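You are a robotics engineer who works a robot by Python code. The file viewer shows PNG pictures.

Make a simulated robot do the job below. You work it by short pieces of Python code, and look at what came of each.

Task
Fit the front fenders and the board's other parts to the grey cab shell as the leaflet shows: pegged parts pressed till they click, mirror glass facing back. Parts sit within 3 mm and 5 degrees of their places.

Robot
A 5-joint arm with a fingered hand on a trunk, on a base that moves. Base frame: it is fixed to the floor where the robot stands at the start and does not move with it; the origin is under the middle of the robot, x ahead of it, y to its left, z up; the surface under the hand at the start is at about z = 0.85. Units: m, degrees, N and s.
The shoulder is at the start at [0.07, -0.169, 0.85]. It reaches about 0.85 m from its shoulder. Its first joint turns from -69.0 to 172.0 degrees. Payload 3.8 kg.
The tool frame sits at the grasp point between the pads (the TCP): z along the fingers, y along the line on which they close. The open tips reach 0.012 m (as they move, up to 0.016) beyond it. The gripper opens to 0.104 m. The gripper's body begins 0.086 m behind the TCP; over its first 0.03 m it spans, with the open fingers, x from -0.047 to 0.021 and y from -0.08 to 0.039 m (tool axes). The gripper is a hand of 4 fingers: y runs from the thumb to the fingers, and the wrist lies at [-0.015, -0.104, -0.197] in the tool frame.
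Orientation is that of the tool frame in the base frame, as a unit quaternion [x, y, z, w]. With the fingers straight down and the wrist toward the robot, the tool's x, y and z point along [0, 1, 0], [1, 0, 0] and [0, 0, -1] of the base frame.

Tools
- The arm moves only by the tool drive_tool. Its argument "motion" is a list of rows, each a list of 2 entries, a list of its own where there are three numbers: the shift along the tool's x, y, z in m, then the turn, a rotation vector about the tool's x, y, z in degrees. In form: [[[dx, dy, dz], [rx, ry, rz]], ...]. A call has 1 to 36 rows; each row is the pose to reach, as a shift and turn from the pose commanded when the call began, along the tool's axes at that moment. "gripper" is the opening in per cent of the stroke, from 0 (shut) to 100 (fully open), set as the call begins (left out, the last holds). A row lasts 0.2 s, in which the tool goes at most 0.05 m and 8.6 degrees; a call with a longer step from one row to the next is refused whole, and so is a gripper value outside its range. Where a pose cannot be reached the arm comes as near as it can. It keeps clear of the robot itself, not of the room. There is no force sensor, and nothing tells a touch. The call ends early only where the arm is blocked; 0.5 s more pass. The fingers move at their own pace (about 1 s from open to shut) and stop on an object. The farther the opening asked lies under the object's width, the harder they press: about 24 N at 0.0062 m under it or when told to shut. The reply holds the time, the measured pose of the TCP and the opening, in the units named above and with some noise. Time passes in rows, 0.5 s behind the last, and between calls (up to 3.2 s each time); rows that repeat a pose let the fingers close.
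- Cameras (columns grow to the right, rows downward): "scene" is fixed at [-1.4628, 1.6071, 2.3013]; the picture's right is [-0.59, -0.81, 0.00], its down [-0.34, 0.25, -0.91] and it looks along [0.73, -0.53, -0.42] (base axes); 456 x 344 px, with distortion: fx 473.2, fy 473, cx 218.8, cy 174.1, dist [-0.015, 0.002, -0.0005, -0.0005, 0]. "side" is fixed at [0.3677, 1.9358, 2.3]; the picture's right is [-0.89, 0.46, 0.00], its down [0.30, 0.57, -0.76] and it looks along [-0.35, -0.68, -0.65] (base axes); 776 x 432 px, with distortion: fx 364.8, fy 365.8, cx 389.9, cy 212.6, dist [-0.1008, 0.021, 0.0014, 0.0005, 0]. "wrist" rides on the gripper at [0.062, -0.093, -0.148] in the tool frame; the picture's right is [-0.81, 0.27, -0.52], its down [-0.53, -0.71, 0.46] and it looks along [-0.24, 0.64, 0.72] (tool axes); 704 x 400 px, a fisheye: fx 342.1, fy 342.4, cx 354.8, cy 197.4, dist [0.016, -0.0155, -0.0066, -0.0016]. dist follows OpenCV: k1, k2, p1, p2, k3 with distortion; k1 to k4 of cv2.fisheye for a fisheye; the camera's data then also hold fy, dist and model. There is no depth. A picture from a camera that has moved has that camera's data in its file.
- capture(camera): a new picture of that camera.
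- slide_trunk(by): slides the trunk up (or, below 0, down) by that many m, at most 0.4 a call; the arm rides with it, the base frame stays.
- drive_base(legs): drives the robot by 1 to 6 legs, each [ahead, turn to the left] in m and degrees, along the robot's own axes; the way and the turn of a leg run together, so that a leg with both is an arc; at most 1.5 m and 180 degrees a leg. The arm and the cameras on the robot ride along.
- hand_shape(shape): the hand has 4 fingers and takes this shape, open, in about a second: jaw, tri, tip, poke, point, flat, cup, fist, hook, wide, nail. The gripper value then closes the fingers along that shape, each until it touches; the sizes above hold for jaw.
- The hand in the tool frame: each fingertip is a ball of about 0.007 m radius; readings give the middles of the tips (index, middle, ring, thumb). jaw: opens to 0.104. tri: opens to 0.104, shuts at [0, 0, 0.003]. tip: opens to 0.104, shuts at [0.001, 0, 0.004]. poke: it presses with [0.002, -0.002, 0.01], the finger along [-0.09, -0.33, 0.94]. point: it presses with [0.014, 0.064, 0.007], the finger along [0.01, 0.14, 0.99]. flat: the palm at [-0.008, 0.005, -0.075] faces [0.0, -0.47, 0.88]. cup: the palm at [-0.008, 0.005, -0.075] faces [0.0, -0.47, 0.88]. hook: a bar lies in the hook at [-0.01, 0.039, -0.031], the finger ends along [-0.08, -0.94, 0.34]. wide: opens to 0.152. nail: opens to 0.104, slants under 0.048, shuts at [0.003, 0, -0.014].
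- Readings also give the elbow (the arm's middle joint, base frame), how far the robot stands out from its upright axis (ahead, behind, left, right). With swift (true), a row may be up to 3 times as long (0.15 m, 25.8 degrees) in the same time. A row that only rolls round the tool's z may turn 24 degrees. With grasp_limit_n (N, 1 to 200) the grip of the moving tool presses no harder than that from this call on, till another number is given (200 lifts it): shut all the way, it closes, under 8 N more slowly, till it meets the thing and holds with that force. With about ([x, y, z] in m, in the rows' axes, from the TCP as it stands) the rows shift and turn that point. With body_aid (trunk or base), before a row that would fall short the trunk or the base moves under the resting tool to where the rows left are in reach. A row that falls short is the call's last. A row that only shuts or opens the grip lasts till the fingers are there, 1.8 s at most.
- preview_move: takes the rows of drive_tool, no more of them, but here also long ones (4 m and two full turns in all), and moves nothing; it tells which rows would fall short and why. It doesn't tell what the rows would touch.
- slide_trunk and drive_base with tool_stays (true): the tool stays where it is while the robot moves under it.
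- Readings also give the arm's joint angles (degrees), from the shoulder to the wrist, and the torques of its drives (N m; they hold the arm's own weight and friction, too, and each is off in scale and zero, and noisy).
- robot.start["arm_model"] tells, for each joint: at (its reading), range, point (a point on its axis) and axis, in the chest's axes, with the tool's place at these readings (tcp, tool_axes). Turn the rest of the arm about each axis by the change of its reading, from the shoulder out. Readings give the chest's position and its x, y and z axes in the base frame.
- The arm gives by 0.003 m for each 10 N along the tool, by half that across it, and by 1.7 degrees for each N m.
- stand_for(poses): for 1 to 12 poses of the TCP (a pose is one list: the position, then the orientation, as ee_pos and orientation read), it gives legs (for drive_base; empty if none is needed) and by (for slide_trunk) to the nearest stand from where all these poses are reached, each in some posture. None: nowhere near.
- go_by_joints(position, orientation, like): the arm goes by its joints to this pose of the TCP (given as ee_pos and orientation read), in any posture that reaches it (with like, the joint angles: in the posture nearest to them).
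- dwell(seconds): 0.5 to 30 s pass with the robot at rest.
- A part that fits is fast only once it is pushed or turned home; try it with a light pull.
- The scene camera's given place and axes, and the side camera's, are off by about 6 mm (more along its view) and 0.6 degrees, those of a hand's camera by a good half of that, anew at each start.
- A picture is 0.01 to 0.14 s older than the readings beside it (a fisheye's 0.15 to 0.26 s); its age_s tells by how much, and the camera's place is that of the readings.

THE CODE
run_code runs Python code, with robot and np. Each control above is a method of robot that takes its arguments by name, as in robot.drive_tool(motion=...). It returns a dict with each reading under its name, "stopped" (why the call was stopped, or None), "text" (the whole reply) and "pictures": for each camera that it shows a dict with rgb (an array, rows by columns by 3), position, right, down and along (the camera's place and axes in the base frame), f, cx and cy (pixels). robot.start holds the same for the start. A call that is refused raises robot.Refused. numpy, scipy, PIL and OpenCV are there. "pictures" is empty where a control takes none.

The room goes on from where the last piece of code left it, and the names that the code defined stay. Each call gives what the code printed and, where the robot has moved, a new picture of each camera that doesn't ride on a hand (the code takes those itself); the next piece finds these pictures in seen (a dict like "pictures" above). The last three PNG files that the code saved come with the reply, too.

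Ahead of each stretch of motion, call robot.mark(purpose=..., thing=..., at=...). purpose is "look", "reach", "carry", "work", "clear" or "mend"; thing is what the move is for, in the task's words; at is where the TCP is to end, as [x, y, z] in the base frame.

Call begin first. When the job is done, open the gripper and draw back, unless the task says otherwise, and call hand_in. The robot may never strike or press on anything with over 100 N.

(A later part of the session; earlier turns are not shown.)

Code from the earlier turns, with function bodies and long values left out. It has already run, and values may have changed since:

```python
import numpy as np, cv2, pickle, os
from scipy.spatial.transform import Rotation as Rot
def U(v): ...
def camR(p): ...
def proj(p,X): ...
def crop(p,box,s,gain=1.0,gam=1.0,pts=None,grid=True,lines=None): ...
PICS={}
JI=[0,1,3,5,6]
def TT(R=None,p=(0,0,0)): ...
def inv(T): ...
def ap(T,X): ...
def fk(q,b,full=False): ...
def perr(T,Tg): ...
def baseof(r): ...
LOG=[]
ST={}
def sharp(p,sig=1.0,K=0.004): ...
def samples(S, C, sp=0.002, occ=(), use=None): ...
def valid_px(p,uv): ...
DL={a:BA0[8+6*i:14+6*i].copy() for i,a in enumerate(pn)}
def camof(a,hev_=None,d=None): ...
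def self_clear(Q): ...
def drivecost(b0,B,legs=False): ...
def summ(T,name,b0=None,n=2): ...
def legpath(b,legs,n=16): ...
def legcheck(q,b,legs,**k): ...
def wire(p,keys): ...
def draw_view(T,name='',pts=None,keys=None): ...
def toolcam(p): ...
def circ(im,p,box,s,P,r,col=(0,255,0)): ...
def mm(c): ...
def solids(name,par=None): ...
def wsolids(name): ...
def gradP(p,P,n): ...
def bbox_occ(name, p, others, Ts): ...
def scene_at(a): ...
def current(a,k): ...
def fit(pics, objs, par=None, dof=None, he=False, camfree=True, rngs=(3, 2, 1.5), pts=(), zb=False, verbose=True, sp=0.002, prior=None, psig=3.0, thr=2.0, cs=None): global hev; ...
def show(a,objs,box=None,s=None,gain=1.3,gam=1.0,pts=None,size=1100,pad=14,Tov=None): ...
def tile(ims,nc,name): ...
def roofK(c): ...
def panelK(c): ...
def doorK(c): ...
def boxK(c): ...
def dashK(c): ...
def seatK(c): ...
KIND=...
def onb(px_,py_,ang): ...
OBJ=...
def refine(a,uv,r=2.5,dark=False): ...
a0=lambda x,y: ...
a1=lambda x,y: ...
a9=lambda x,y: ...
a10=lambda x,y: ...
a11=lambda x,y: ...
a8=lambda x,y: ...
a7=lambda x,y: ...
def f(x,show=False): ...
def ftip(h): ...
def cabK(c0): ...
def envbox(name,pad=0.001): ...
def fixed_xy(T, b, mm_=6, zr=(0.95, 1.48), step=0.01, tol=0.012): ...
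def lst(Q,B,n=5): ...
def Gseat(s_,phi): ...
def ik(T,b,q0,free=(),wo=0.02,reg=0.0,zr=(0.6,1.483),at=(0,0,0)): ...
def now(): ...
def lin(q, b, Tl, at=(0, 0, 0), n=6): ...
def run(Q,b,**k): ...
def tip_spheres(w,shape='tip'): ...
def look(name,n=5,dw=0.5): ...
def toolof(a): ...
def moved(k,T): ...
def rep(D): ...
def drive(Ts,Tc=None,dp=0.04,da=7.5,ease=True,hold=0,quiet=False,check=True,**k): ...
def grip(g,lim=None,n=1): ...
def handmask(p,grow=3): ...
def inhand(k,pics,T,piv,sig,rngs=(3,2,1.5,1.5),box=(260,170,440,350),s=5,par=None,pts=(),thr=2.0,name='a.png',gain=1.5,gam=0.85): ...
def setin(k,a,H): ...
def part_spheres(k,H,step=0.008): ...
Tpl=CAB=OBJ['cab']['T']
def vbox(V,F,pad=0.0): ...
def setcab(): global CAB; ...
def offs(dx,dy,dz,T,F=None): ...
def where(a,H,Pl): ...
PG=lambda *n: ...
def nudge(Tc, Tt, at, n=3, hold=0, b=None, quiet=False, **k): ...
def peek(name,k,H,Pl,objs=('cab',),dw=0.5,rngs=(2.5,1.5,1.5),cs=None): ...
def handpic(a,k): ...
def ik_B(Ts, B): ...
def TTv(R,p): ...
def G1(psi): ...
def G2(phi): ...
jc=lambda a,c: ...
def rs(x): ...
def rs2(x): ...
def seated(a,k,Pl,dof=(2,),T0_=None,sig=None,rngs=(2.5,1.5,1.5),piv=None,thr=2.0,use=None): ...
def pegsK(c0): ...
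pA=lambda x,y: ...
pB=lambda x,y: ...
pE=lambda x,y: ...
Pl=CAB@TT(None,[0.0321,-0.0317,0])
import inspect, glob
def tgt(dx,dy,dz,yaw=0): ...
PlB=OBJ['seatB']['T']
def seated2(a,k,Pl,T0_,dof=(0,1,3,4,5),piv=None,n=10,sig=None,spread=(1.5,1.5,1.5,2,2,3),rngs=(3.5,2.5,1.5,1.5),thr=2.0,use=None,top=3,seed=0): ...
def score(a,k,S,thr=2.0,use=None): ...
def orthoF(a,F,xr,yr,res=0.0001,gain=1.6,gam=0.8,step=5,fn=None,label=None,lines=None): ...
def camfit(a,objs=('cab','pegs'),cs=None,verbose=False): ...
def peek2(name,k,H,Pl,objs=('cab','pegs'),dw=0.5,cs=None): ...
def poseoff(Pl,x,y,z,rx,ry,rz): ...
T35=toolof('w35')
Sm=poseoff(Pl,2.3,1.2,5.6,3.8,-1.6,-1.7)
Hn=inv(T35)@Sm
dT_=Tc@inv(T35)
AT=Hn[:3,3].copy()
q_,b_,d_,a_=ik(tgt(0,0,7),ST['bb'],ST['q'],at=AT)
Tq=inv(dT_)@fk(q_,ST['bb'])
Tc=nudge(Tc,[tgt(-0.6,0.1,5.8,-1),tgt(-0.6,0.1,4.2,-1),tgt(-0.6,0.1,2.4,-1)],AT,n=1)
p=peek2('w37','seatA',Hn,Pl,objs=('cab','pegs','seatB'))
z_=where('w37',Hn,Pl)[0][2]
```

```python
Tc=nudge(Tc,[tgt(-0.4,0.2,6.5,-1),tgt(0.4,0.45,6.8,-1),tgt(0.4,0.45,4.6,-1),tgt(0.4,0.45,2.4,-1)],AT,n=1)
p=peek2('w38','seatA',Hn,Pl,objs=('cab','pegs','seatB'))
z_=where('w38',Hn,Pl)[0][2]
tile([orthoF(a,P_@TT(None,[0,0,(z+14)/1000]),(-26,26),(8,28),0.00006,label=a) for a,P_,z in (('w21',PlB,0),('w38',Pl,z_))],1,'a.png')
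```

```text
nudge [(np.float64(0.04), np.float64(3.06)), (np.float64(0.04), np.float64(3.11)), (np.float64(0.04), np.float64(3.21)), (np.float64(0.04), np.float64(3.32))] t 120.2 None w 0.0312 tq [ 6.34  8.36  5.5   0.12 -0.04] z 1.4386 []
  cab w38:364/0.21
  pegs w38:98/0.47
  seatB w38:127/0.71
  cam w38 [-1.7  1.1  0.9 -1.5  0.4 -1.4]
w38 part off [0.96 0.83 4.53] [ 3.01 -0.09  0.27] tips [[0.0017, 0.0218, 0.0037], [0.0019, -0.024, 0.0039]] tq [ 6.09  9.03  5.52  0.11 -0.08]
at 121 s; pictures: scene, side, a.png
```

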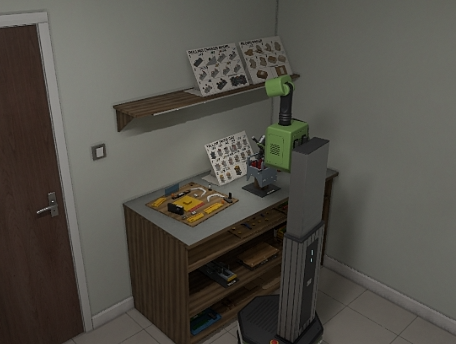

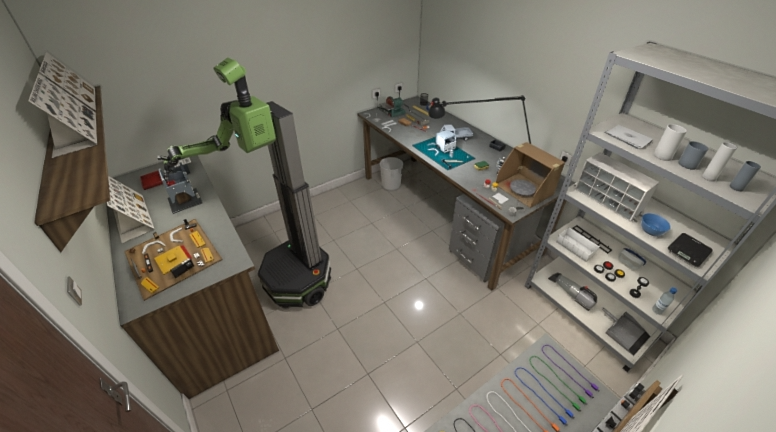

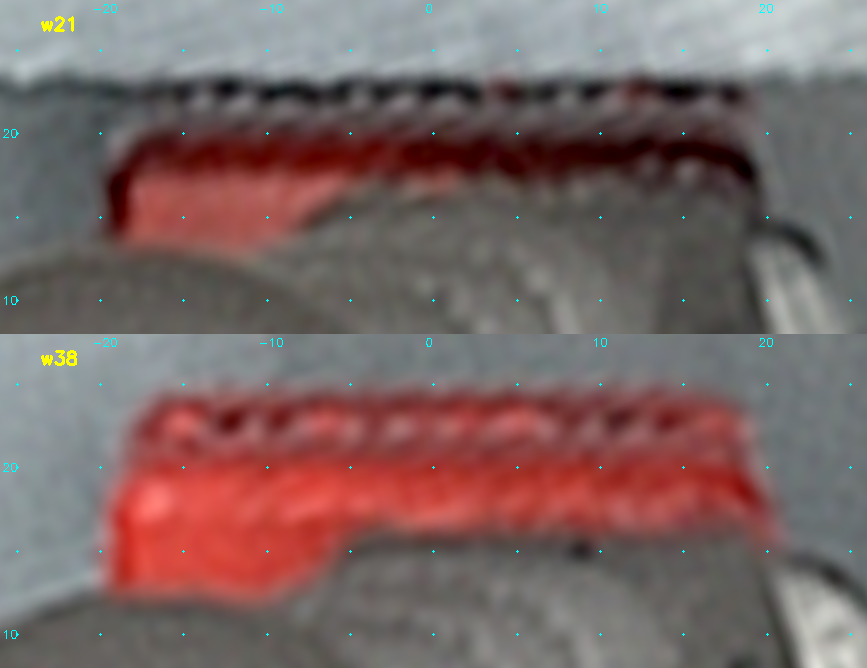

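```python
for l in LOG:
    P_=ap(inv(CAB),l['ee_pos'])*1000
    if abs(P_[0]-45)<10 and P_[1]>20 and P_[1]<40 and P_[2]<90: print(l['t'],np.array(l['joint torques'])[JI],l['gripper_width'],P_.round(1),l['fingertips'][0],l['fingertips'][3],np.array(l['joint angles'])[JI])
print()
for l in LOG[-8:]: print(l['t'],np.array(l['joint torques'])[JI],l['gripper_width'],(ap(inv(CAB),l['ee_pos'])*1000).round(1))
def jac(q,b):
    T=fk(q,b); return np.stack([perr(fk(q+1e-3*e,b),T)/np.radians(1e-3) for e in np.eye(5)],1)
print('dtau per N up',-jac(ST['q'],ST['bb'])[2])
print(ST['r']['text'])
```

```text
57.6 [ 6.08 10.45  5.96  0.35 -0.02] 0.0306 [44.7 28.8 74.6] [0.0003, 0.02, 0.0038] [-0.001, -0.0263, 0.0018] [ -6.2  44.  106.9 -97.5 127.9]
58.1 [ 5.68 11.3   6.36  0.24  0.06] 0.0306 [44.9 28.9 74.8] [0.0003, 0.02, 0.0038] [-0.001, -0.0263, 0.0018] [ -6.2  44.  107.  -97.5 127.9]
59.3 [4.74 9.85 6.02 0.13 0.05] 0.0306 [44.3 29.1 63.1] [0.0003, 0.02, 0.0038] [-0.001, -0.0263, 0.0018] [ -6.7  43.5 105.6 -95.2 127.8]
59.8 [ 4.89 10.31  5.93  0.1   0.01] 0.0306 [44.  29.1 63.1] [0.0003, 0.02, 0.0038] [-0.001, -0.0263, 0.0018] [ -6.7  43.5 105.6 -95.3 127.8]
60.5 [ 3.74 10.15  5.18  0.23  0.07] 0.0306 [43.  30.7 61.3] [0.0003, 0.02, 0.0038] [-0.001, -0.0263, 0.0018] [ -6.7  43.3 105.3 -94.7 127.9]
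61.0 [ 4.06 10.31  4.65  0.19  0.01] 0.0306 [43.  30.6 61.4] [0.0003, 0.02, 0.0038] [-0.001, -0.0263, 0.0018] [ -6.8  43.4 105.3 -94.7 127.9]
61.5 [ 1.76  8.25  3.38 -0.06 -0.09] 0.0307 [43.  30.4 61.9] [0.0003, 0.02, 0.0038] [-0.0003, -0.0263, 0.0018] [ -6.9  43.4 105.2 -94.3 128.1]
62.0 [ 2.6   7.4   3.98 -0.03 -0.19] 0.0307 [43.4 30.4 61.7] [0.0005, 0.02, 0.0031] [-0.0003, -0.0263, 0.0018] [ -6.8  43.3 105.  -94.2 127.9]
62.7 [ 6.35 13.09  6.54 -0.1   0.19] 0.0294 [43.4 31.4 63.4] [0.0001, 0.02, 0.0037] [-0.0008, -0.0263, 0.0019] [ -6.9  43.5 105.8 -95.2 127.9]
63.2 [ 6.37 13.19  6.35 -0.05  0.17] 0.0293 [43.5 31.3 63.4] [0.0001, 0.02, 0.0037] [-0.0008, -0.0263, 0.0019] [ -6.9  43.5 105.8 -95.3 127.9]
64.1 [ 5.57 10.41  6.41  0.21  0.03] 0.0425 [44.3 29.3 63.2] [-0.0002, 0.0267, 0.0041] [-0.0009, -0.0318, 0.0034] [ -6.8  43.5 105.6 -95.1 128. ]

116.1 [8.14 9.37 6.97 0.42 0.01] 0.0311 [ 42.2 -33.8  69.9]
116.6 [8.68 9.35 6.57 0.45 0.04] 0.0311 [ 42.4 -33.4  69.9]
117.4 [ 8.07 10.18  6.57  0.58 -0.04] 0.0311 [ 41.6 -33.4  71.4]
117.9 [ 7.28 10.39  6.83  0.48  0.03] 0.0311 [ 41.5 -33.6  71.3]
118.6 [ 7.1   8.79  6.44  0.34 -0.04] 0.0312 [ 39.8 -32.6  68. ]
119.1 [ 6.61  9.29  5.83  0.23 -0.03] 0.0312 [ 39.6 -32.6  68. ]
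120.2 [ 6.34  8.36  5.5   0.12 -0.04] 0.0312 [ 43.  -33.3  68.8]
120.7 [ 6.09  9.03  5.52  0.11 -0.08] 0.0312 [ 42.8 -33.2  68.8]
dtau per N up [-0.4213 -0.2965 -0.295  -0.073  -0.0225]
t: 120.7
ee_pos: [0.7816, -0.3099, 1.0442]
orientation: [0.973, 0.061, 0.217, -0.047]
gripper_width: 0.0312
shape: tip
fingertips: [[0.0017, 0.0218, 0.0037], [-0.0079, -0.0023, -0.0595], [-0.0251, -0.0039, -0.0658], [0.0019, -0.024, 0.0039]]
joint angles: [5.9, 37.4, 0.0, 100.8, 0.0, -90.5, 109.3]
joint torques: [6.09, 9.03, -0.22, 5.52, -0.01, 0.11, -0.08]
elbow: [0.4034, -0.3252, 1.1739]
trunk travel left (down, up): [-0.892, 0.048]
robot x, y, heading: [0.1775, 0.0021, 16.4]
stands out: [0.509, 0.272, 0.309, 0.516]
chest position: [0.1782, 0.0001, 1.4385]
chest axes: [[0.959, 0.2835, 0.0002], [-0.2835, 0.959, 0.0], [-0.0002, 0.0, 1.0]]
at 121 s; pictures: none, as the robot has not moved
```

```python
def tq(l): return np.array(l['joint torques'])[JI]
def force(ls,l0s,at=(0,0,0),verbose=True):
    l=ls[-1]; q=np.array(l['joint angles'])[JI]; b=baseof(l); A=TT(None,at); T=fk(q,b)@A
    J=np.stack([(fk(q+1e-3*e,b)@A-T)[:3,3]/np.radians(1e-3) for e in np.eye(5)],1)
    d=np.mean([tq(x) for x in ls],0)-np.mean([tq(x) for x in l0s],0); w=1/np.array([.45,.45,.35,.12,.05])
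    F,res,_,_=np.linalg.lstsq((J*w).T,d*w,rcond=None)   # force that the hand puts on the thing
    Fc=CAB[:3,:3].T@F
    if verbose: print('t',l['t'],'hand pushes (cab axes)',Fc.round(1),'res',(d-J.T@F).round(2))
    return Fc
L_={round(l['t'],1):l for l in LOG}
for ts in ([59.3,59.8],[60.5,61.0],[61.5,62.0],[62.7,63.2]): force([L_[t] for t in ts],[L_[t] for t in (57.6,58.1,64.1)])
for ts in ([111.3,111.8],[115.0,115.5],[116.1,116.6],[118.6,119.1],[120.2,120.7]): force([L_[t] for t in ts],[L_[t] for t in (109.6,110.1,113.6,114.1,117.4,117.9)])
FB=seated2('w38','seatB',PlB,PlB,dof=(0,1,2,3,4,5),piv=(0,0,0),n=6)
fit(['w22','w33','w36','w38'],['seatB'],dof={'seatB':[0,1,2,3,4,5]},camfree=False,rngs=(3,2,1.5,1.5)); print(rep(inv(PlB)@OBJ['seatB']['T'])); OBJ['seatB']['T']=PlB.copy()
```

```text
t 59.8 hand pushes (cab axes) [-0.6 -0.1 -1.3] res [-0.29 -0.13  0.11  0.    0.05]
t 61.0 hand pushes (cab axes) [ 1.6 -2.1 -4.6] res [-0.64  0.06  0.22  0.04  0.05]
t 62.0 hand pushes (cab axes) [  0.6  -1.1 -10. ] res [-0.27 -0.06  0.1   0.01  0.04]
t 63.2 hand pushes (cab axes) [-0.6 -3.1  4.5] res [-0.26 -0.01  0.09  0.01  0.03]
t 111.8 hand pushes (cab axes) [-2.6  0.2 -9.5] res [ 0.03 -0.28  0.01 -0.06  0.07]
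t 115.5 hand pushes (cab axes) [-1.1 -0.4 -4.2] res [-0.06 -0.24  0.04 -0.04  0.06]
t 116.6 hand pushes (cab axes) [-0.2  0.7  0.1] res [ 0.62 -0.35 -0.22 -0.08  0.02]
t 119.1 hand pushes (cab axes) [-0.2  0.4 -2.4] res [ 0.13 -0.09 -0.05 -0.02  0.01]
t 120.7 hand pushes (cab axes) [-0.3 -0.1 -4. ] res [ 0.22 -0.15 -0.08 -0.03  0.01]
   w38 seatB score 182.9 [-0.34  0.32 -2.9 ] [0.57 0.42 0.14]
   w38 seatB score 148.5 [ -0.47  -2.64 -10.87] [ 0.6   2.39 -0.68]
   w38 seatB score 143.1 [1.77 1.27 3.88] [ 4.47  4.97 -4.95]
  seatB w22:278/0.42 w33:122/0.42 w36:126/0.49 w38:129/0.52
  sd seatB [0.08 0.21 0.52 3.   1.6  3.28]
(array([-0.19,  0.44, -0.  ]), array([0.3 , 0.1 , 0.33]))
at 121 s; pictures: none, as the robot has not moved
```

```python
pp=KIND['pegs'][1]
cands=[]
for a in PICS:
    if not a.startswith('w') or a not in DL: continue
    try: c=camof(a)
    except: continue
    for nm,P,ax in (('roofRR',[pp['trx'],-pp['try'],114],[0,0,1]),('roofRL',[pp['trx'],pp['try'],114],[0,0,1]),('roofFL',[pp['tfx'],pp['tfy'],114],[0,0,1]),('door2',[pp['d2x'],76.7,pp['d2z']],[0,1,0]),('door1',[pp['d1x'],76.7,pp['d1z']],[0,1,0]),('f2',[pp['f2x'],76.7,pp['f2z']],[0,1,0]),('mir',[pp['mx'],pp['mo'],66],[0,0,1])):
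        X=ap(CAB,np.array(P)/1000); u=proj(c,X)[0]; v=c['position']-X; d=np.linalg.norm(v)
        if 10<u[0]<694 and 10<u[1]<390 and (PICS[a].get('mask') is None or PICS[a]['mask'][int(u[1]),int(u[0])]) and d<0.24 and (X-c['position'])@c['along']>0:
            cands.append((d,a,nm,u,np.degrees(np.arccos(v@CAB[:3,:3]@np.array(ax)/d))))
cands.sort(key=lambda t:t[0]/max(np.sin(np.radians(t[4])),0.2))
ims=[]
for d,a,nm,u,an in cands[:12]:
    im=crop(sharp(camof(a)),(int(u[0])-14,int(u[1])-14,int(u[0])+14,int(u[1])+14),12,0.9,1.2,grid=False); cv2.putText(im,'%s %s %d %d'%(a,nm,d*1000,an),(4,16),0,0.55,(255,255,0),1); ims.append(im)
tile(ims,4,'a.png')
```

```text
at 121 s; pictures: a.png
```

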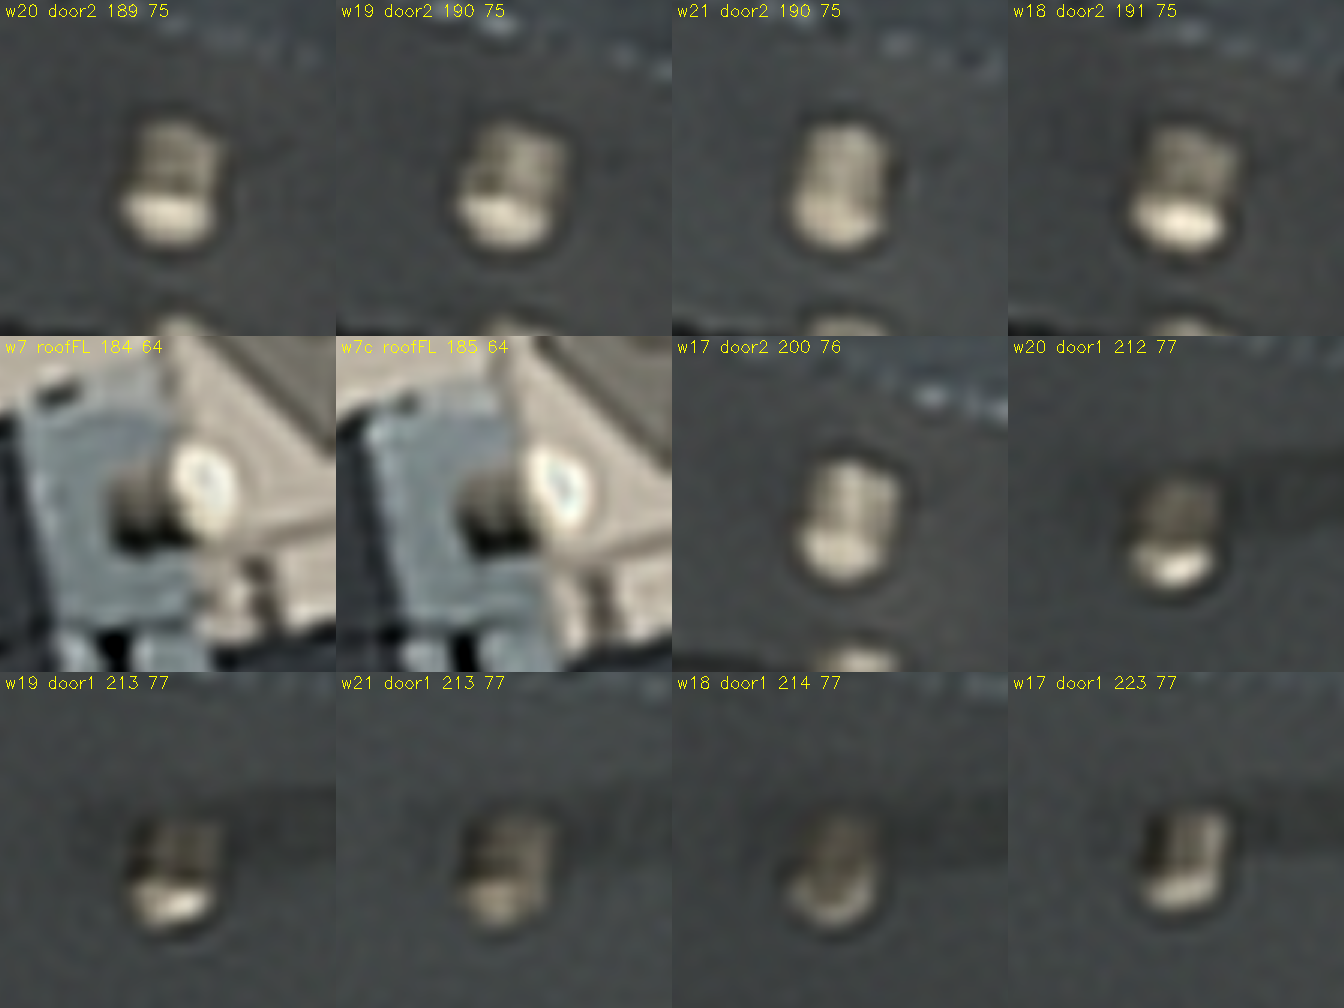

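```python
Tc=nudge(Tc,[tgt(0.2,-0.2,2.6,-1),tgt(0.0,-0.8,2.6,-1),tgt(0.0,-0.6,2.0,-1)],AT,n=1)
p=peek2('w39','seatA',Hn,Pl,objs=('cab','pegs','seatB'))
z_=where('w39',Hn,Pl)[0][2]; base_=[L_[t] for t in (109.6,110.1,113.6,114.1,117.4,117.9)]; force(LOG[-2:],base_)
tile([orthoF(a,P_@TT(None,[0,0,(z+14)/1000]),(-26,26),(8,28),0.00006,label=a) for a,P_,z in (('w21',PlB,0),('w39',Pl,z_))],1,'a.png')
```

```text
nudge [(np.float64(0.04), np.float64(3.24)), (np.float64(0.04), np.float64(3.18)), (np.float64(0.04), np.float64(3.23))] t 121.5 None w 0.0307 tq [7.67 9.63 6.82 0.56 0.08] z 1.4385 []
  cab w39:367/0.21
  pegs w39:96/0.60
  seatB w39:120/0.35
  cam w39 [-0.2  0.4  0.2 -1.  -0.9  2.6]
w39 part off [-0.31 -0.06  2.94] [ 3.01 -0.05  0.2 ] tips [[0.0017, 0.0218, 0.0037], [0.0019, -0.024, 0.0039]] tq [ 8.35 10.11  6.84  0.52 -0.01]
t 122.0 hand pushes (cab axes) [ 0.3  0.1 -0. ] res [ 0.12 -0.08 -0.04 -0.02  0.01]
at 122 s; pictures: scene, side, a.png
```

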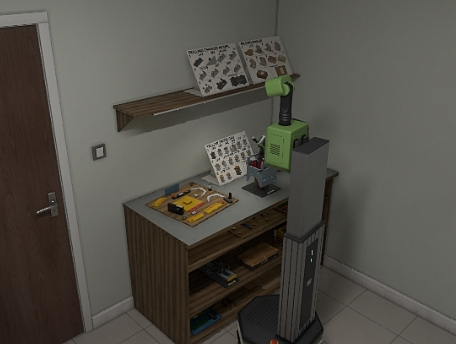

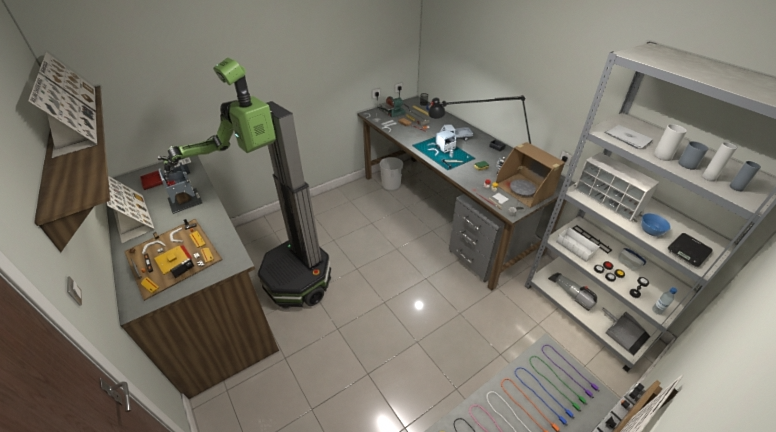

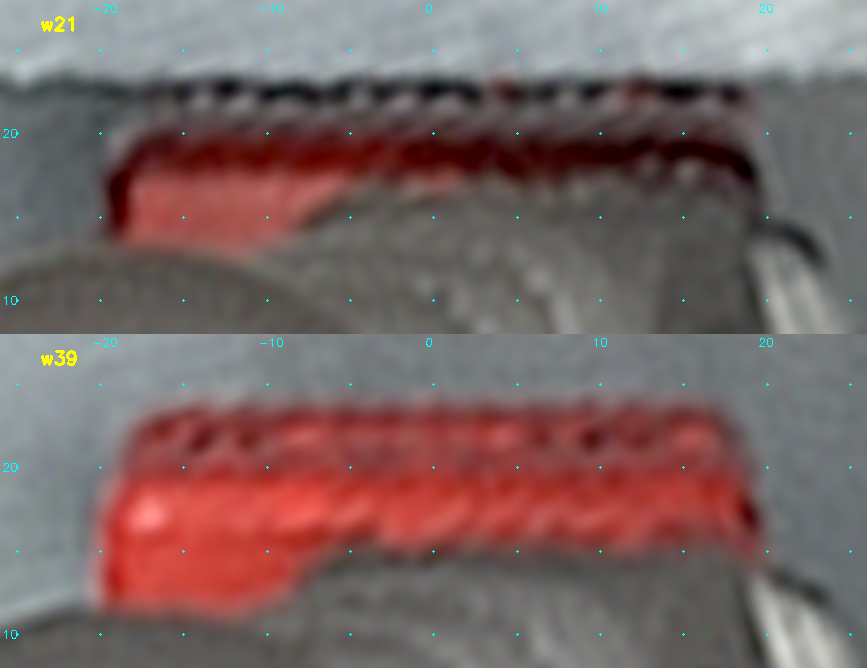

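```python
Tc=nudge(Tc,[tgt(0,0.2,0.3,-1),tgt(0,1.2,-1.5,-1),tgt(0,2.0,-3.5,-1),tgt(0,2.2,-5.5,-1)],AT,n=1)
p=peek2('w40','seatA',Hn,Pl,objs=('cab','pegs','seatB'))
force(LOG[-2:],base_)
F40=seated2('w40','seatA',Pl,Pl,dof=(0,1,2,3,4,5),piv=(0,0,0),n=6)
tile([show('w40',['cab','seatA','seatB'],(300,200,410,350),6,Tov={'seatA':Pl}),show('w21',['cab','seatB'],(300,200,410,350),6)],2,'a.png')
```

```text
nudge [(np.float64(0.04), np.float64(3.38)), (np.float64(0.05), np.float64(3.55)), (np.float64(0.05), np.float64(3.71)), (np.float64(0.05), np.float64(3.83))] t 123.2 None w 0.0311 tq [ 5.71  7.58  4.47  0.11 -0.08] z 1.4396 []
  cab w40:377/0.20
  pegs w40:91/0.36
  seatB w40:130/0.38
  cam w40 [-0.3  0.3  0.9 -1.6 -1.9  1.2]
w40 part off [ 0.39  2.26 -0.47] [ 3.32 -0.32  0.39] tips [[0.0032, 0.0215, 0.0042], [0.0019, -0.024, 0.0039]] tq [ 5.28  7.69  4.89  0.08 -0.07]
t 123.7 hand pushes (cab axes) [ 1.  -0.1 -7.2] res [ 0.35 -0.3  -0.12 -0.07  0.04]
   w40 seatA score 130.7 [ 0.11 -0.21 -1.52] [ 0.28 -0.31 -0.71]
   w40 seatA score 105.4 [ 1.03 -1.27 -2.3 ] [1.05 0.28 5.17]
   w40 seatA score 104.3 [0.76 1.98 3.8 ] [0.37 2.22 0.24]
at 124 s; pictures: scene, side, a.png
```

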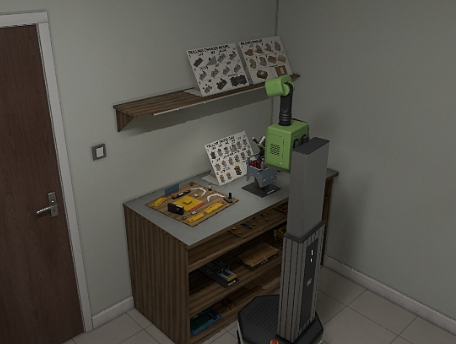

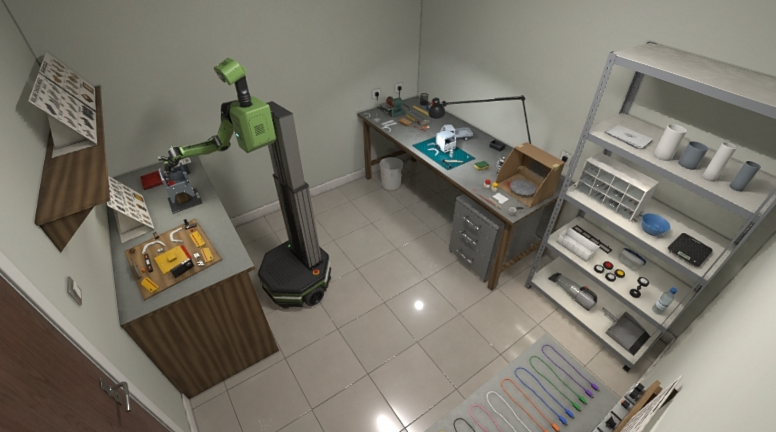

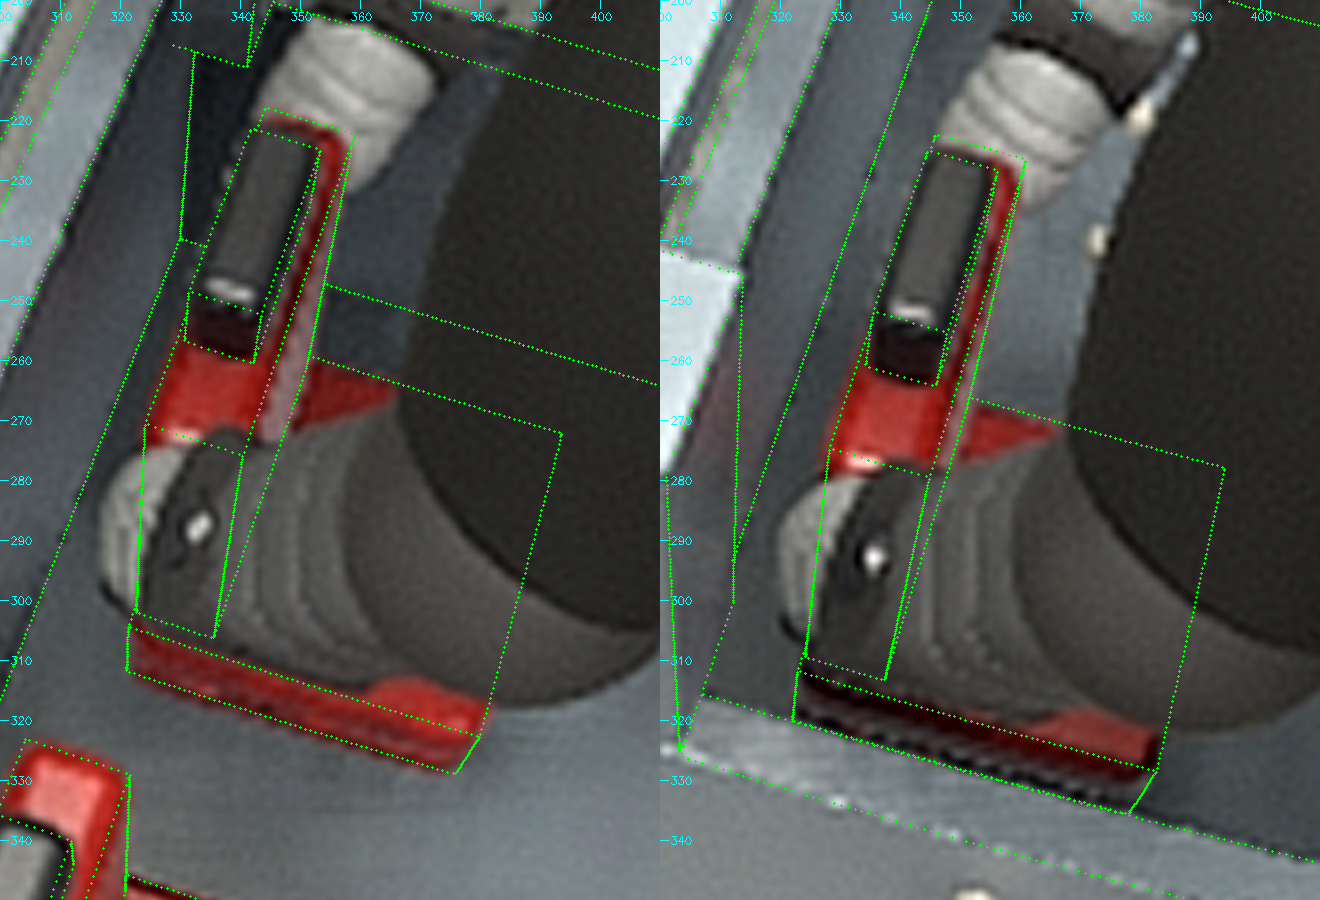

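```python
Tc=nudge(Tc,[tgt(0,2.4,-1,-1),tgt(0,2.6,3.6,-1)],AT,n=1)
p=peek2('w41','seatA',Hn,Pl,objs=('cab','pegs','seatB'))
force(LOG[-2:],base_)
tile([show('w41',['cab','seatA','seatB'],(300,200,410,350),6,Tov={'seatA':Pl}),show('w40',['cab','seatA','seatB'],(300,200,410,350),6,Tov={'seatA':Pl})],2,'a.png')
```

```text
nudge [(np.float64(0.05), np.float64(3.63)), (np.float64(0.05), np.float64(3.42))] t 125.3 None w 0.0305 tq [6.77 9.19 6.59 0.22 0.03] z 1.4398 []
  cab w41:212/0.24
  pegs w41:83/0.54
  seatB w41:117/0.67
  cam w41 [ 0.4  1.5  2.9  2.7 -6.2  1.7]
w41 part off [-0.47  3.5   2.49] [ 3.18 -0.35  0.34] tips [[0.002, 0.0217, 0.0041], [0.0031, -0.0235, 0.0027]] tq [ 6.42  9.14  5.7   0.2  -0.09]
t 125.8 hand pushes (cab axes) [-0.6  0.2 -2.2] res [-0.01 -0.07  0.01 -0.01  0.02]
at 126 s; pictures: scene, side, a.png
```

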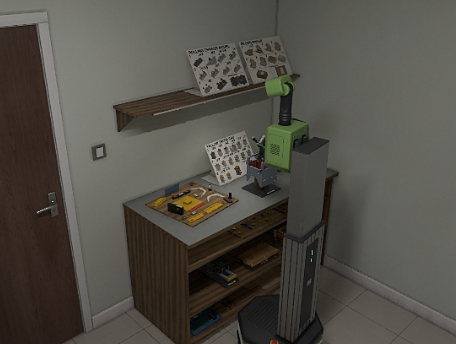

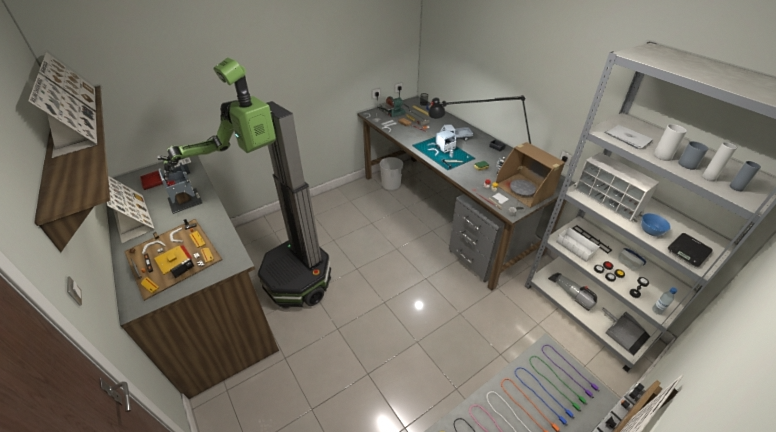

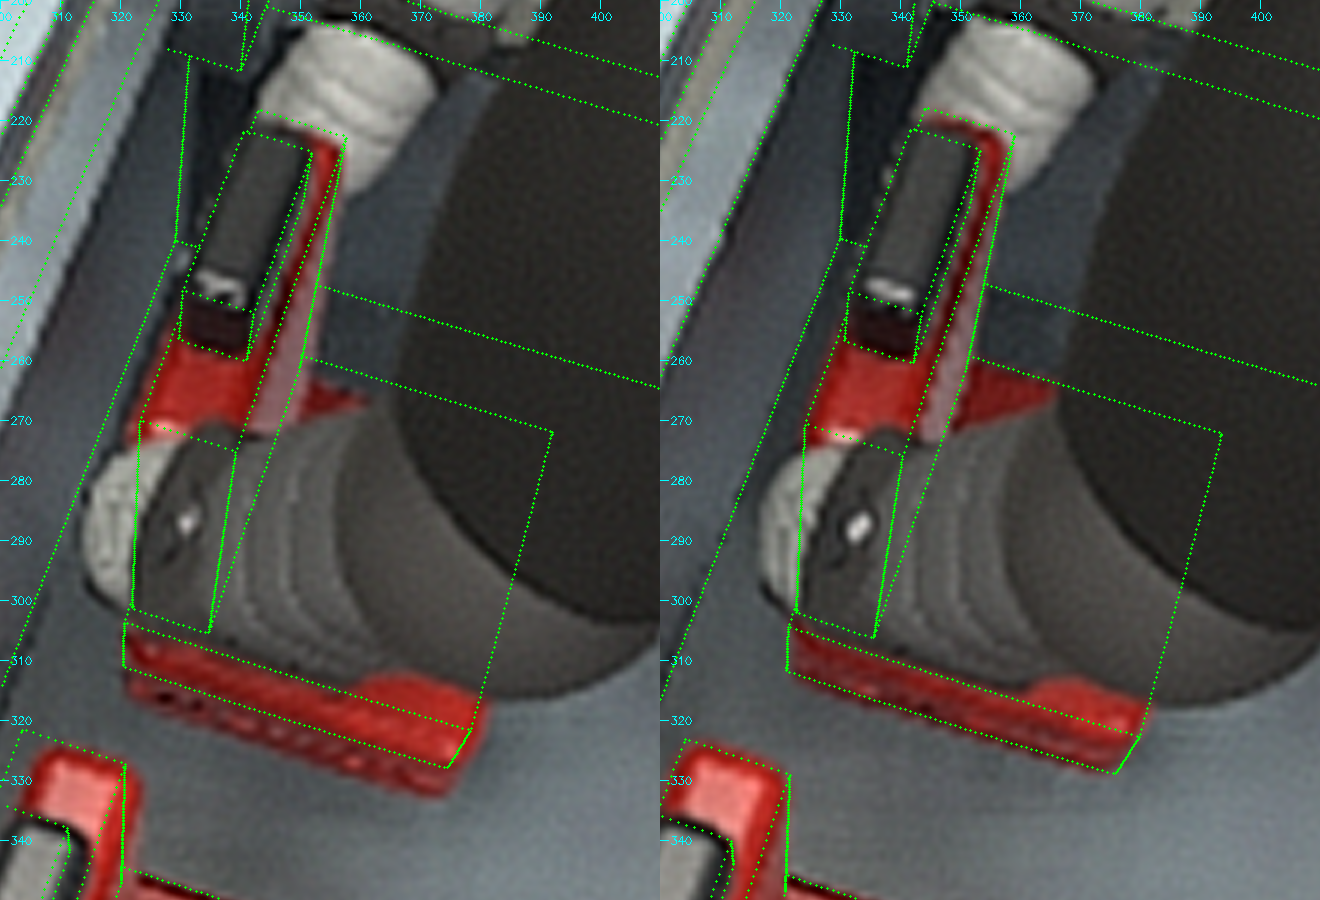

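```python
def camscore(a,objs):
    return sum(score(a,k,scene_at(a)[k]) for k in objs if current(a,k))
def camfit(a,objs=('cab','pegs'),cs=None,verbose=False,n=4,seed=0):
    rs=np.random.RandomState(seed); best=None; cs=cs or [.002]*3+[.004]*3
    for i in range(n):
        DL[a]=np.zeros(6) if i<2 else np.r_[rs.randn(2)*0.0013,0,0,0,0]
        fit([a],list(objs),rngs=(6,4,3,2,1.5,1.5) if i!=1 else (3,2,1.5,1.5),cs=cs,verbose=False); s=camscore(a,objs)
        if best is None or s>best[0]: best=(s,DL[a].copy())
    DL[a]=best[1]
    if verbose: print('cam',a,'score %.0f'%best[0],(DL[a]*1000).round(1))
import time; t0=time.time()
for a in ('w39','w40','w41'):
    camfit(a,('cab','pegs','seatB'),verbose=True); print(a,*where(a,Hn,Pl))
print(time.time()-t0)
tile([orthoF(a,P_@TT(None,[0,0,(z+14)/1000]),(-26,26),(8,28),0.00006,label=a) for a,P_,z in (('w39',Pl,2.9),('w40',Pl,0),('w41',Pl,4.5))],1,'a.png')
```

```text
cam w39 score 1136 [-0.2  0.4  0.2 -1.  -0.9  2.7]
w39 [-0.3  -0.06  2.95] [ 3.01 -0.06  0.19]
cam w40 score 1176 [-0.3  0.3  0.9 -1.7 -1.9  1.2]
w40 [ 0.39  2.25 -0.47] [ 3.33 -0.32  0.39]
cam w41 score 620 [ 0.6  1.4  2.8  2.9 -6.7  2.6]
w41 [-0.45  3.47  2.65] [ 3.18 -0.41  0.32]
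36.27134156227112
at 126 s; pictures: a.png
```

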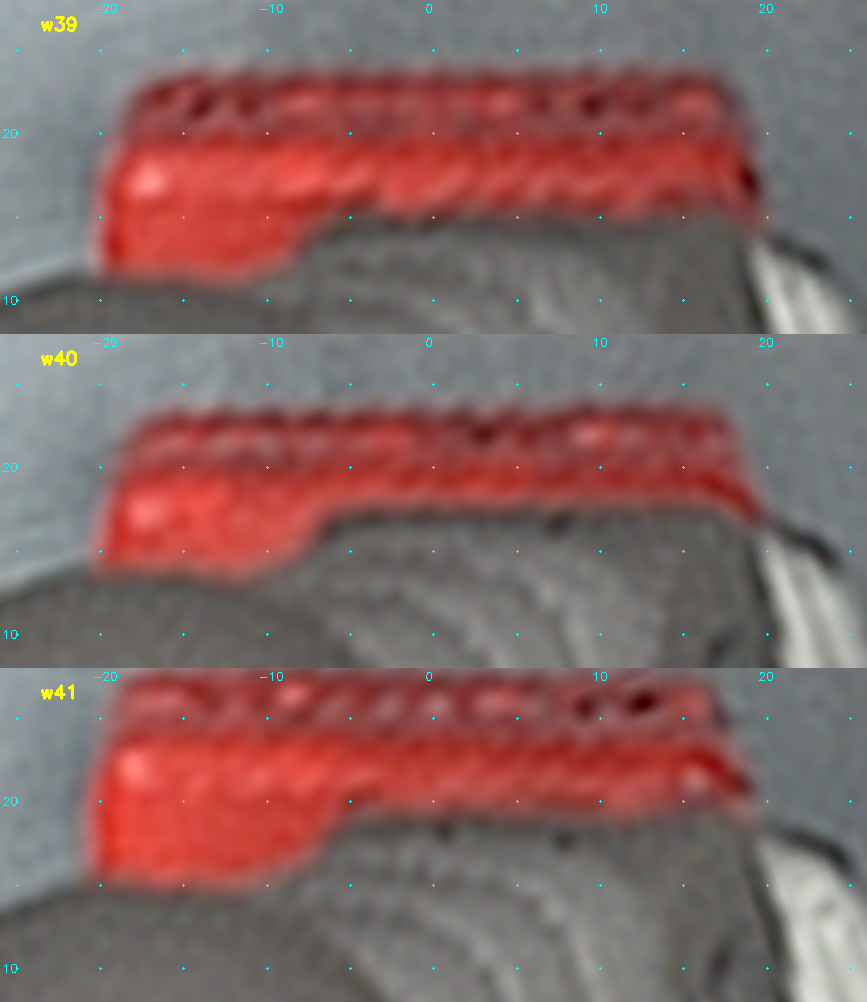

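```python
p=look('w42',dw=0); p['skip']={'seatA'}
print(rep(inv(CAB)@toolof('w42')), rep(inv(CAB)@toolof('w41')))
a0=show('w42',['cab','pegs','seatB'],(200,100,480,400),2.6)
camfit('w42',('cab','pegs','seatB'),verbose=True,n=2); print(*where('w42',Hn,Pl))
tile([a0,show('w41',['cab','pegs','seatB'],(200,100,480,400),2.6),show('w42',['cab','pegs','seatB'],(200,100,480,400),2.6)],2,'a.png')
```

```text
(array([ 41.61, -30.27,  69.14]), array([-171.84,    1.34,  -38.49])) (array([ 42.27, -31.04,  66.25]), array([-171.7 ,    1.12,  -39.12]))
cam w42 score 621 [ 0.3  1.5  3.   2.5 -6.   1. ]
[-0.48  3.45  2.43] [ 3.18 -0.32  0.37]
at 126 s; pictures: a.png
```

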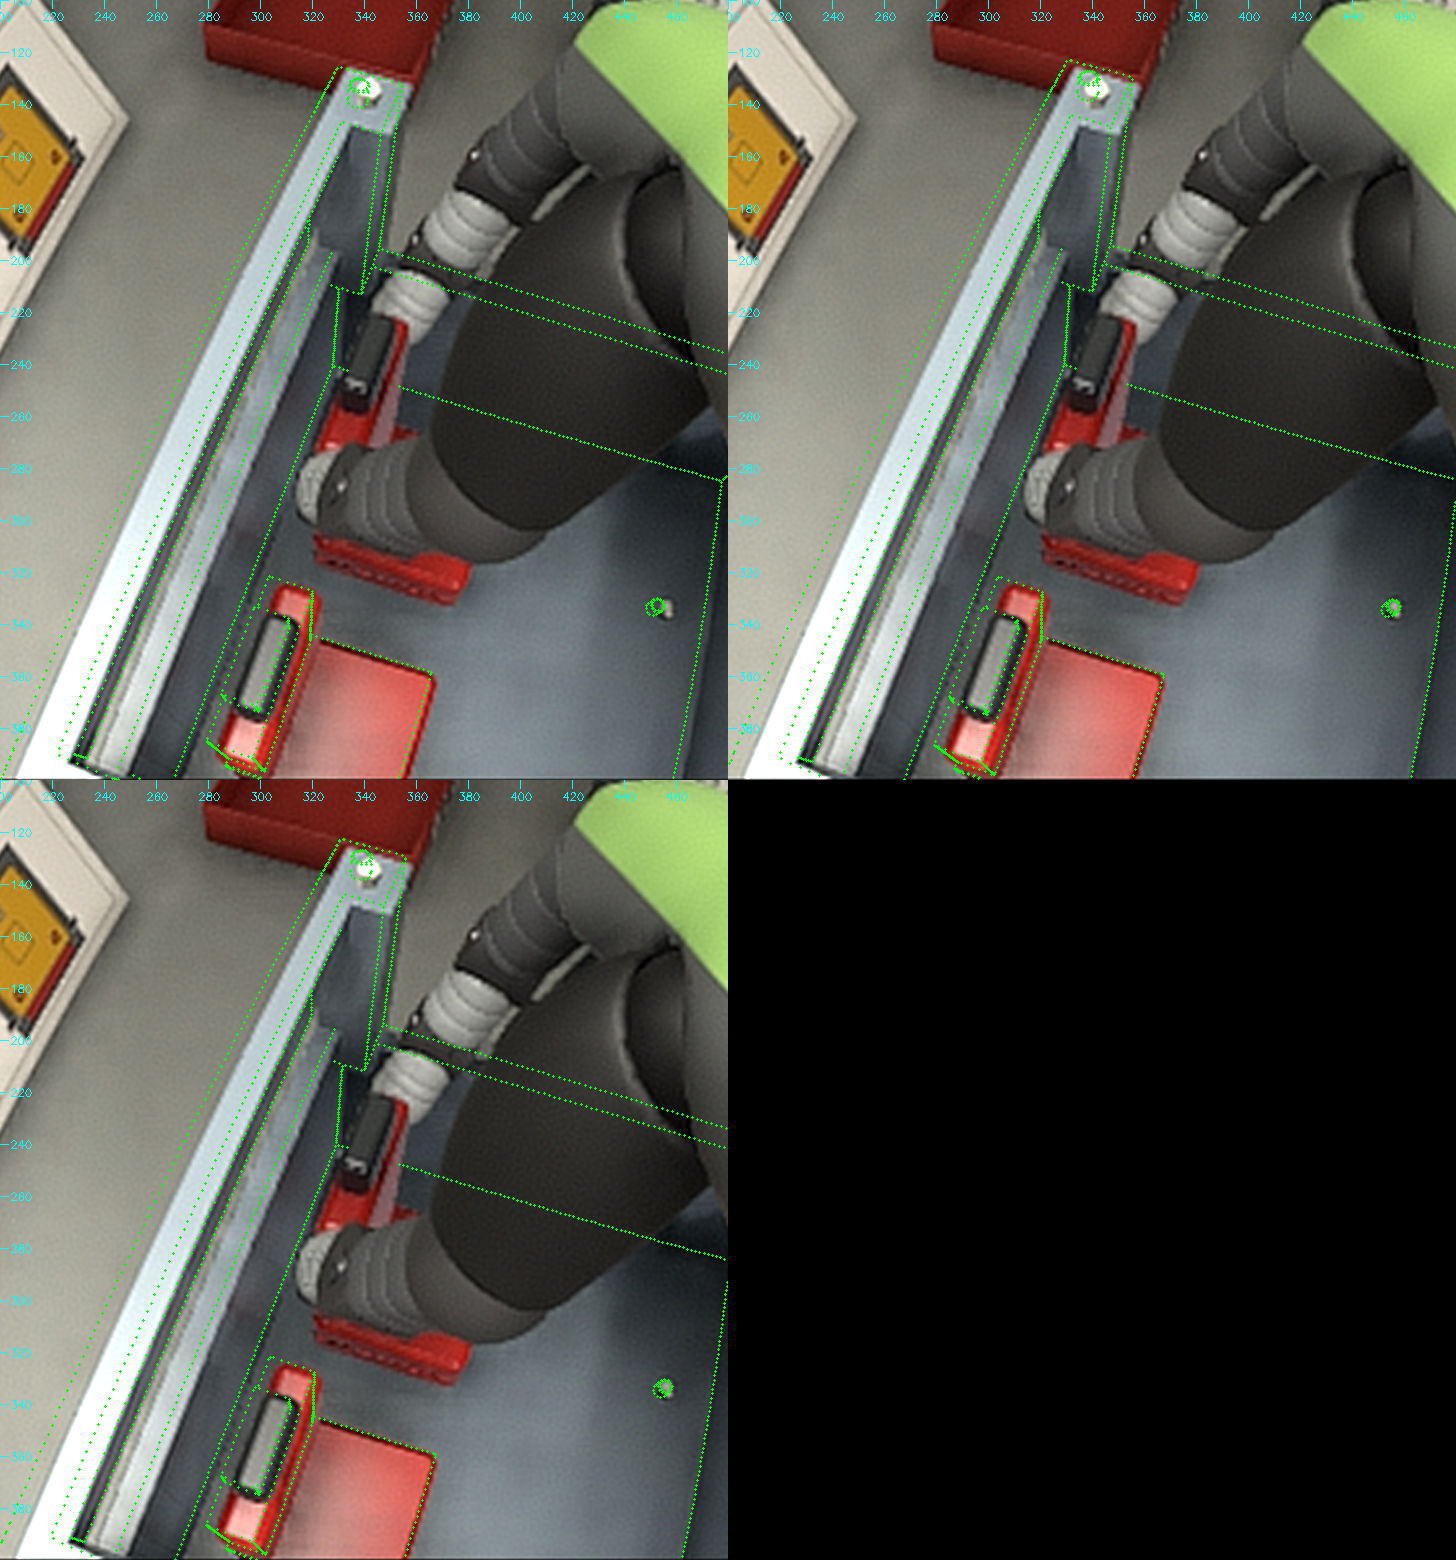

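```python
import re
src=''.join(open(f).read() for f in sorted(glob.glob('lib*.py')))
L12='''
from scipy.ndimage import gaussian_filter, map_coordinates
def grads(a,sig=0.8):
    p=PICS[a]
    if '_g' not in p:
        im=np.sqrt(np.maximum(p['rgb'].astype(np.float32),0)+8)*16
        p['_g']=(np.stack([gaussian_filter(im[...,c],sig,order=(0,1)) for c in range(3)],-1),np.stack([gaussian_filter(im[...,c],sig,order=(1,0)) for c in range(3)],-1))
    return p['_g']
def edge_pts(a,objs,sp=0.003,Tov=None):
    c=camof(a); Ts=scene_at(a); Ts.update(Tov or {}); Ps=[];Ns=[]
    for k in objs:
        if k not in Ts: continue
        S=solids(k); I,J,t=samples(S,ap(inv(Ts[k]),c['position']),sp,bbox_occ(k,c,Ts,Ts),OBJ[k].get('use')); V=ap(Ts[k],np.concatenate(S)); P=V[I]*(1-t[:,None])+V[J]*t[:,None]
        e=V[J]-V[I]; e/=np.linalg.norm(e,axis=1)[:,None]; uv=proj(c,P); tg=proj(c,P+e*1e-4)-uv; tg/=np.linalg.norm(tg,axis=1)[:,None]+1e-12; ok=valid_px(c,uv)
        Ps.append(P[ok]); Ns.append(np.c_[-tg[:,1],tg[:,0]][ok])
    return np.concatenate(Ps),np.concatenate(Ns)
def gscore(a,uv,N,cap=8):
    gx,gy=grads(a); sh=uv.shape[:-1]; u=uv.reshape(-1,uv.shape[-2],2).astype(np.float32)
    GX=cv2.remap(gx,u[...,0],u[...,1],cv2.INTER_LINEAR); GY=cv2.remap(gy,u[...,0],u[...,1],cv2.INTER_LINEAR)
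    g=np.sqrt(((GX*N[None,:,:1]+GY*N[None,:,1:])**2).mean(-1)); return np.tanh(g/cap).mean(1).reshape(sh[:-1])
def coarse(a,objs,r=0.004,st=0.0005,rz=0.003,Tov=None):
    # best shift of the things relative to the camera, in the base frame
    c=camof(a); P,N=edge_pts(a,objs,Tov=Tov); R=camR(c); v=U(P.mean(0)-c['position']); e1=U(np.cross(v,R[:,1])); e2=np.cross(v,e1)
    g=np.arange(-r,r+1e-9,st); D=np.array([x*e1+y*e2+z*v for z in np.arange(-rz,rz+1e-9,0.0015) for x in g for y in g])
    uv=proj(c,(P[None]+D[:,None]).reshape(-1,3)).reshape(len(D),len(P),2); s=gscore(a,uv,N); i=np.argmax(s); return D[i],s[i]
def camfit(a,objs=('cab','pegs'),cs=None,verbose=False,r=0.004):
    DL[a]=np.zeros(6); d,s=coarse(a,objs,r=r); DL[a][:3]=-camR(camof(a)).T@d
    st=fit([a],list(objs),rngs=(2.5,1.5,1.5),cs=cs or [.002]*3+[.003]*3,verbose=False)
    if verbose: print('cam',a,'coarse %.2f'%s,(DL[a]*1000).round(1),' '.join('%s:%d/%.2f'%(k[1],len(np.concatenate(v))//1,np.median(np.abs(np.concatenate(v)))) for k,v in st.items()))
'''
open('lib12.py','w').write(L12); exec(L12)
t0=time.time()
for a in ('w34','w38','w40','w41','w42'):
    camfit(a,('cab','pegs','seatB'),verbose=True); print(a,*where(a,Hn,Pl))
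print(time.time()-t0)
tile([orthoF(a,P_@TT(None,[0,0,(z+14)/1000]),(-26,26),(10,30),0.00006,label=a) for a,P_,z in (('w39',Pl,2.9),('w40',Pl,0),('w42',Pl,4.5))],1,'a.png')
```

```text
cam w34 coarse 0.75 [-1.9  1.4  1.1 -1.   1.8  0.8] cab:347/0.19 pegs:99/0.42 seatB:117/0.67
w34 [4.49 1.09 4.18] [ 3.88 -1.76 -1.58]
cam w38 coarse 0.75 [-1.7  1.4  0.6 -0.8  0.2 -0.9] cab:367/0.21 pegs:99/0.40 seatB:126/0.62
w38 [0.97 1.09 4.71] [ 2.98 -0.13  0.26]
cam w40 coarse 0.74 [-0.4  0.4  0.9 -1.  -1.4  1.2] cab:376/0.21 pegs:92/0.42 seatB:130/0.40
w40 [ 0.37  2.24 -0.46] [ 3.28 -0.31  0.38]
cam w41 coarse 0.74 [-1.6 -0.6  1.2 -0.2 -1.7  1.2] cab:367/0.19 pegs:96/0.36 seatB:135/0.41
w41 [0.72 3.79 4.82] [ 3.26 -0.1   0.19]
cam w42 coarse 0.73 [-1.6 -0.6  1.1 -0.  -1.9  1.3] cab:368/0.20 pegs:97/0.39 seatB:134/0.41
w42 [0.73 3.79 4.85] [ 3.26 -0.11  0.19]
11.032985925674438
at 126 s; pictures: a.png
```

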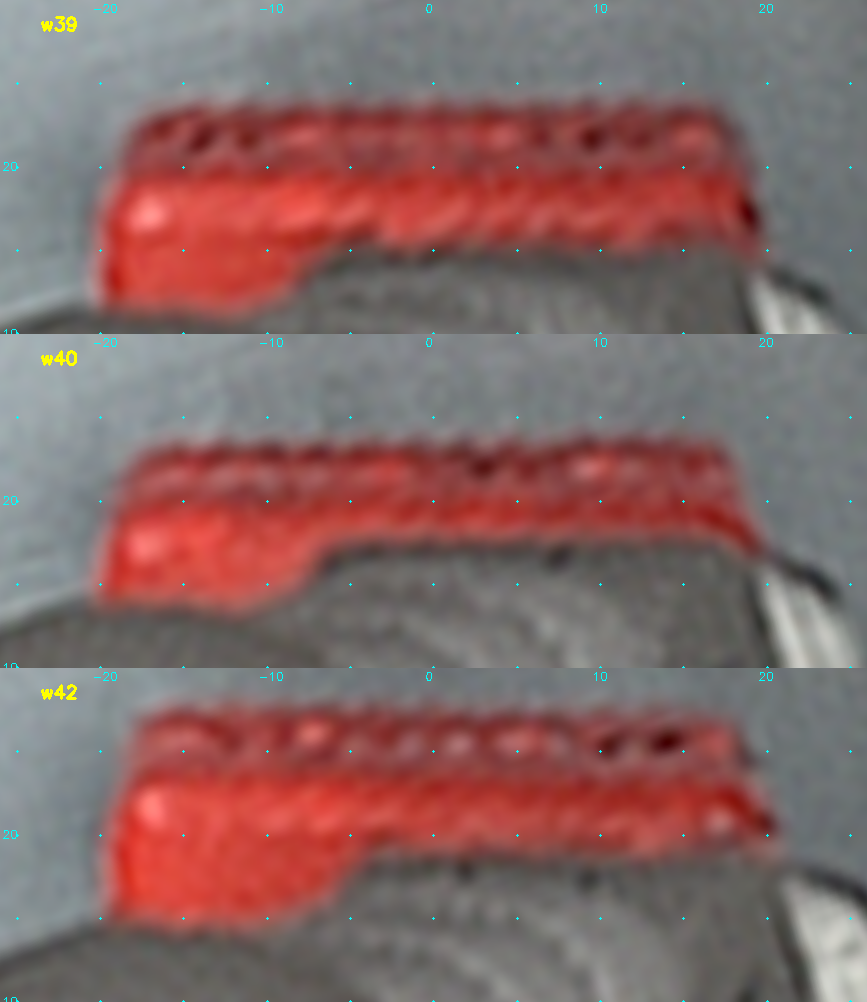

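```python
robot.mark(purpose='work',thing='right seat',at=tgt(0,0,0)[:3,3].tolist())
Tc=nudge(Tc,[tgt(-0.3,1.0,3.4,-1),tgt(-0.3,-0.2,2.9,-1),tgt(-0.3,-1.0,2.4,-1),tgt(-0.2,-0.8,1.8,-1)],AT,n=1)
p=peek2('w43','seatA',Hn,Pl,objs=('cab','pegs','seatB'))
z_=where('w43',Hn,Pl)[0][2]; force(LOG[-2:],base_)
tile([orthoF(a,P_@TT(None,[0,0,(z+14)/1000]),(-26,26),(8,28),0.00006,label=a) for a,P_,z in (('w39',Pl,2.9),('w43',Pl,z_))],1,'a.png')
```

```text
nudge [(np.float64(0.04), np.float64(3.28)), (np.float64(0.04), np.float64(3.2)), (np.float64(0.04), np.float64(3.16)), (np.float64(0.04), np.float64(3.21))] t 126.9 None w 0.0304 tq [ 6.02  9.    5.65  0.01 -0.05] z 1.4398 []
cam w43 coarse 0.75 [-1.1  0.8  0.7 -0.3 -1.4  0.4] cab:365/0.21 pegs:99/0.38 seatB:124/0.41
w43 part off [0.78 0.88 4.28] [ 2.97 -0.22  0.14] tips [[0.002, 0.0217, 0.0041], [0.0033, -0.0239, 0.0034]] tq [ 6.08  8.72  5.36 -0.04 -0.1 ]
t 127.4 hand pushes (cab axes) [-1.  -0.2 -3.6] res [ 0.2  -0.13 -0.07 -0.03  0.01]
at 127 s; pictures: scene, side, a.png
```

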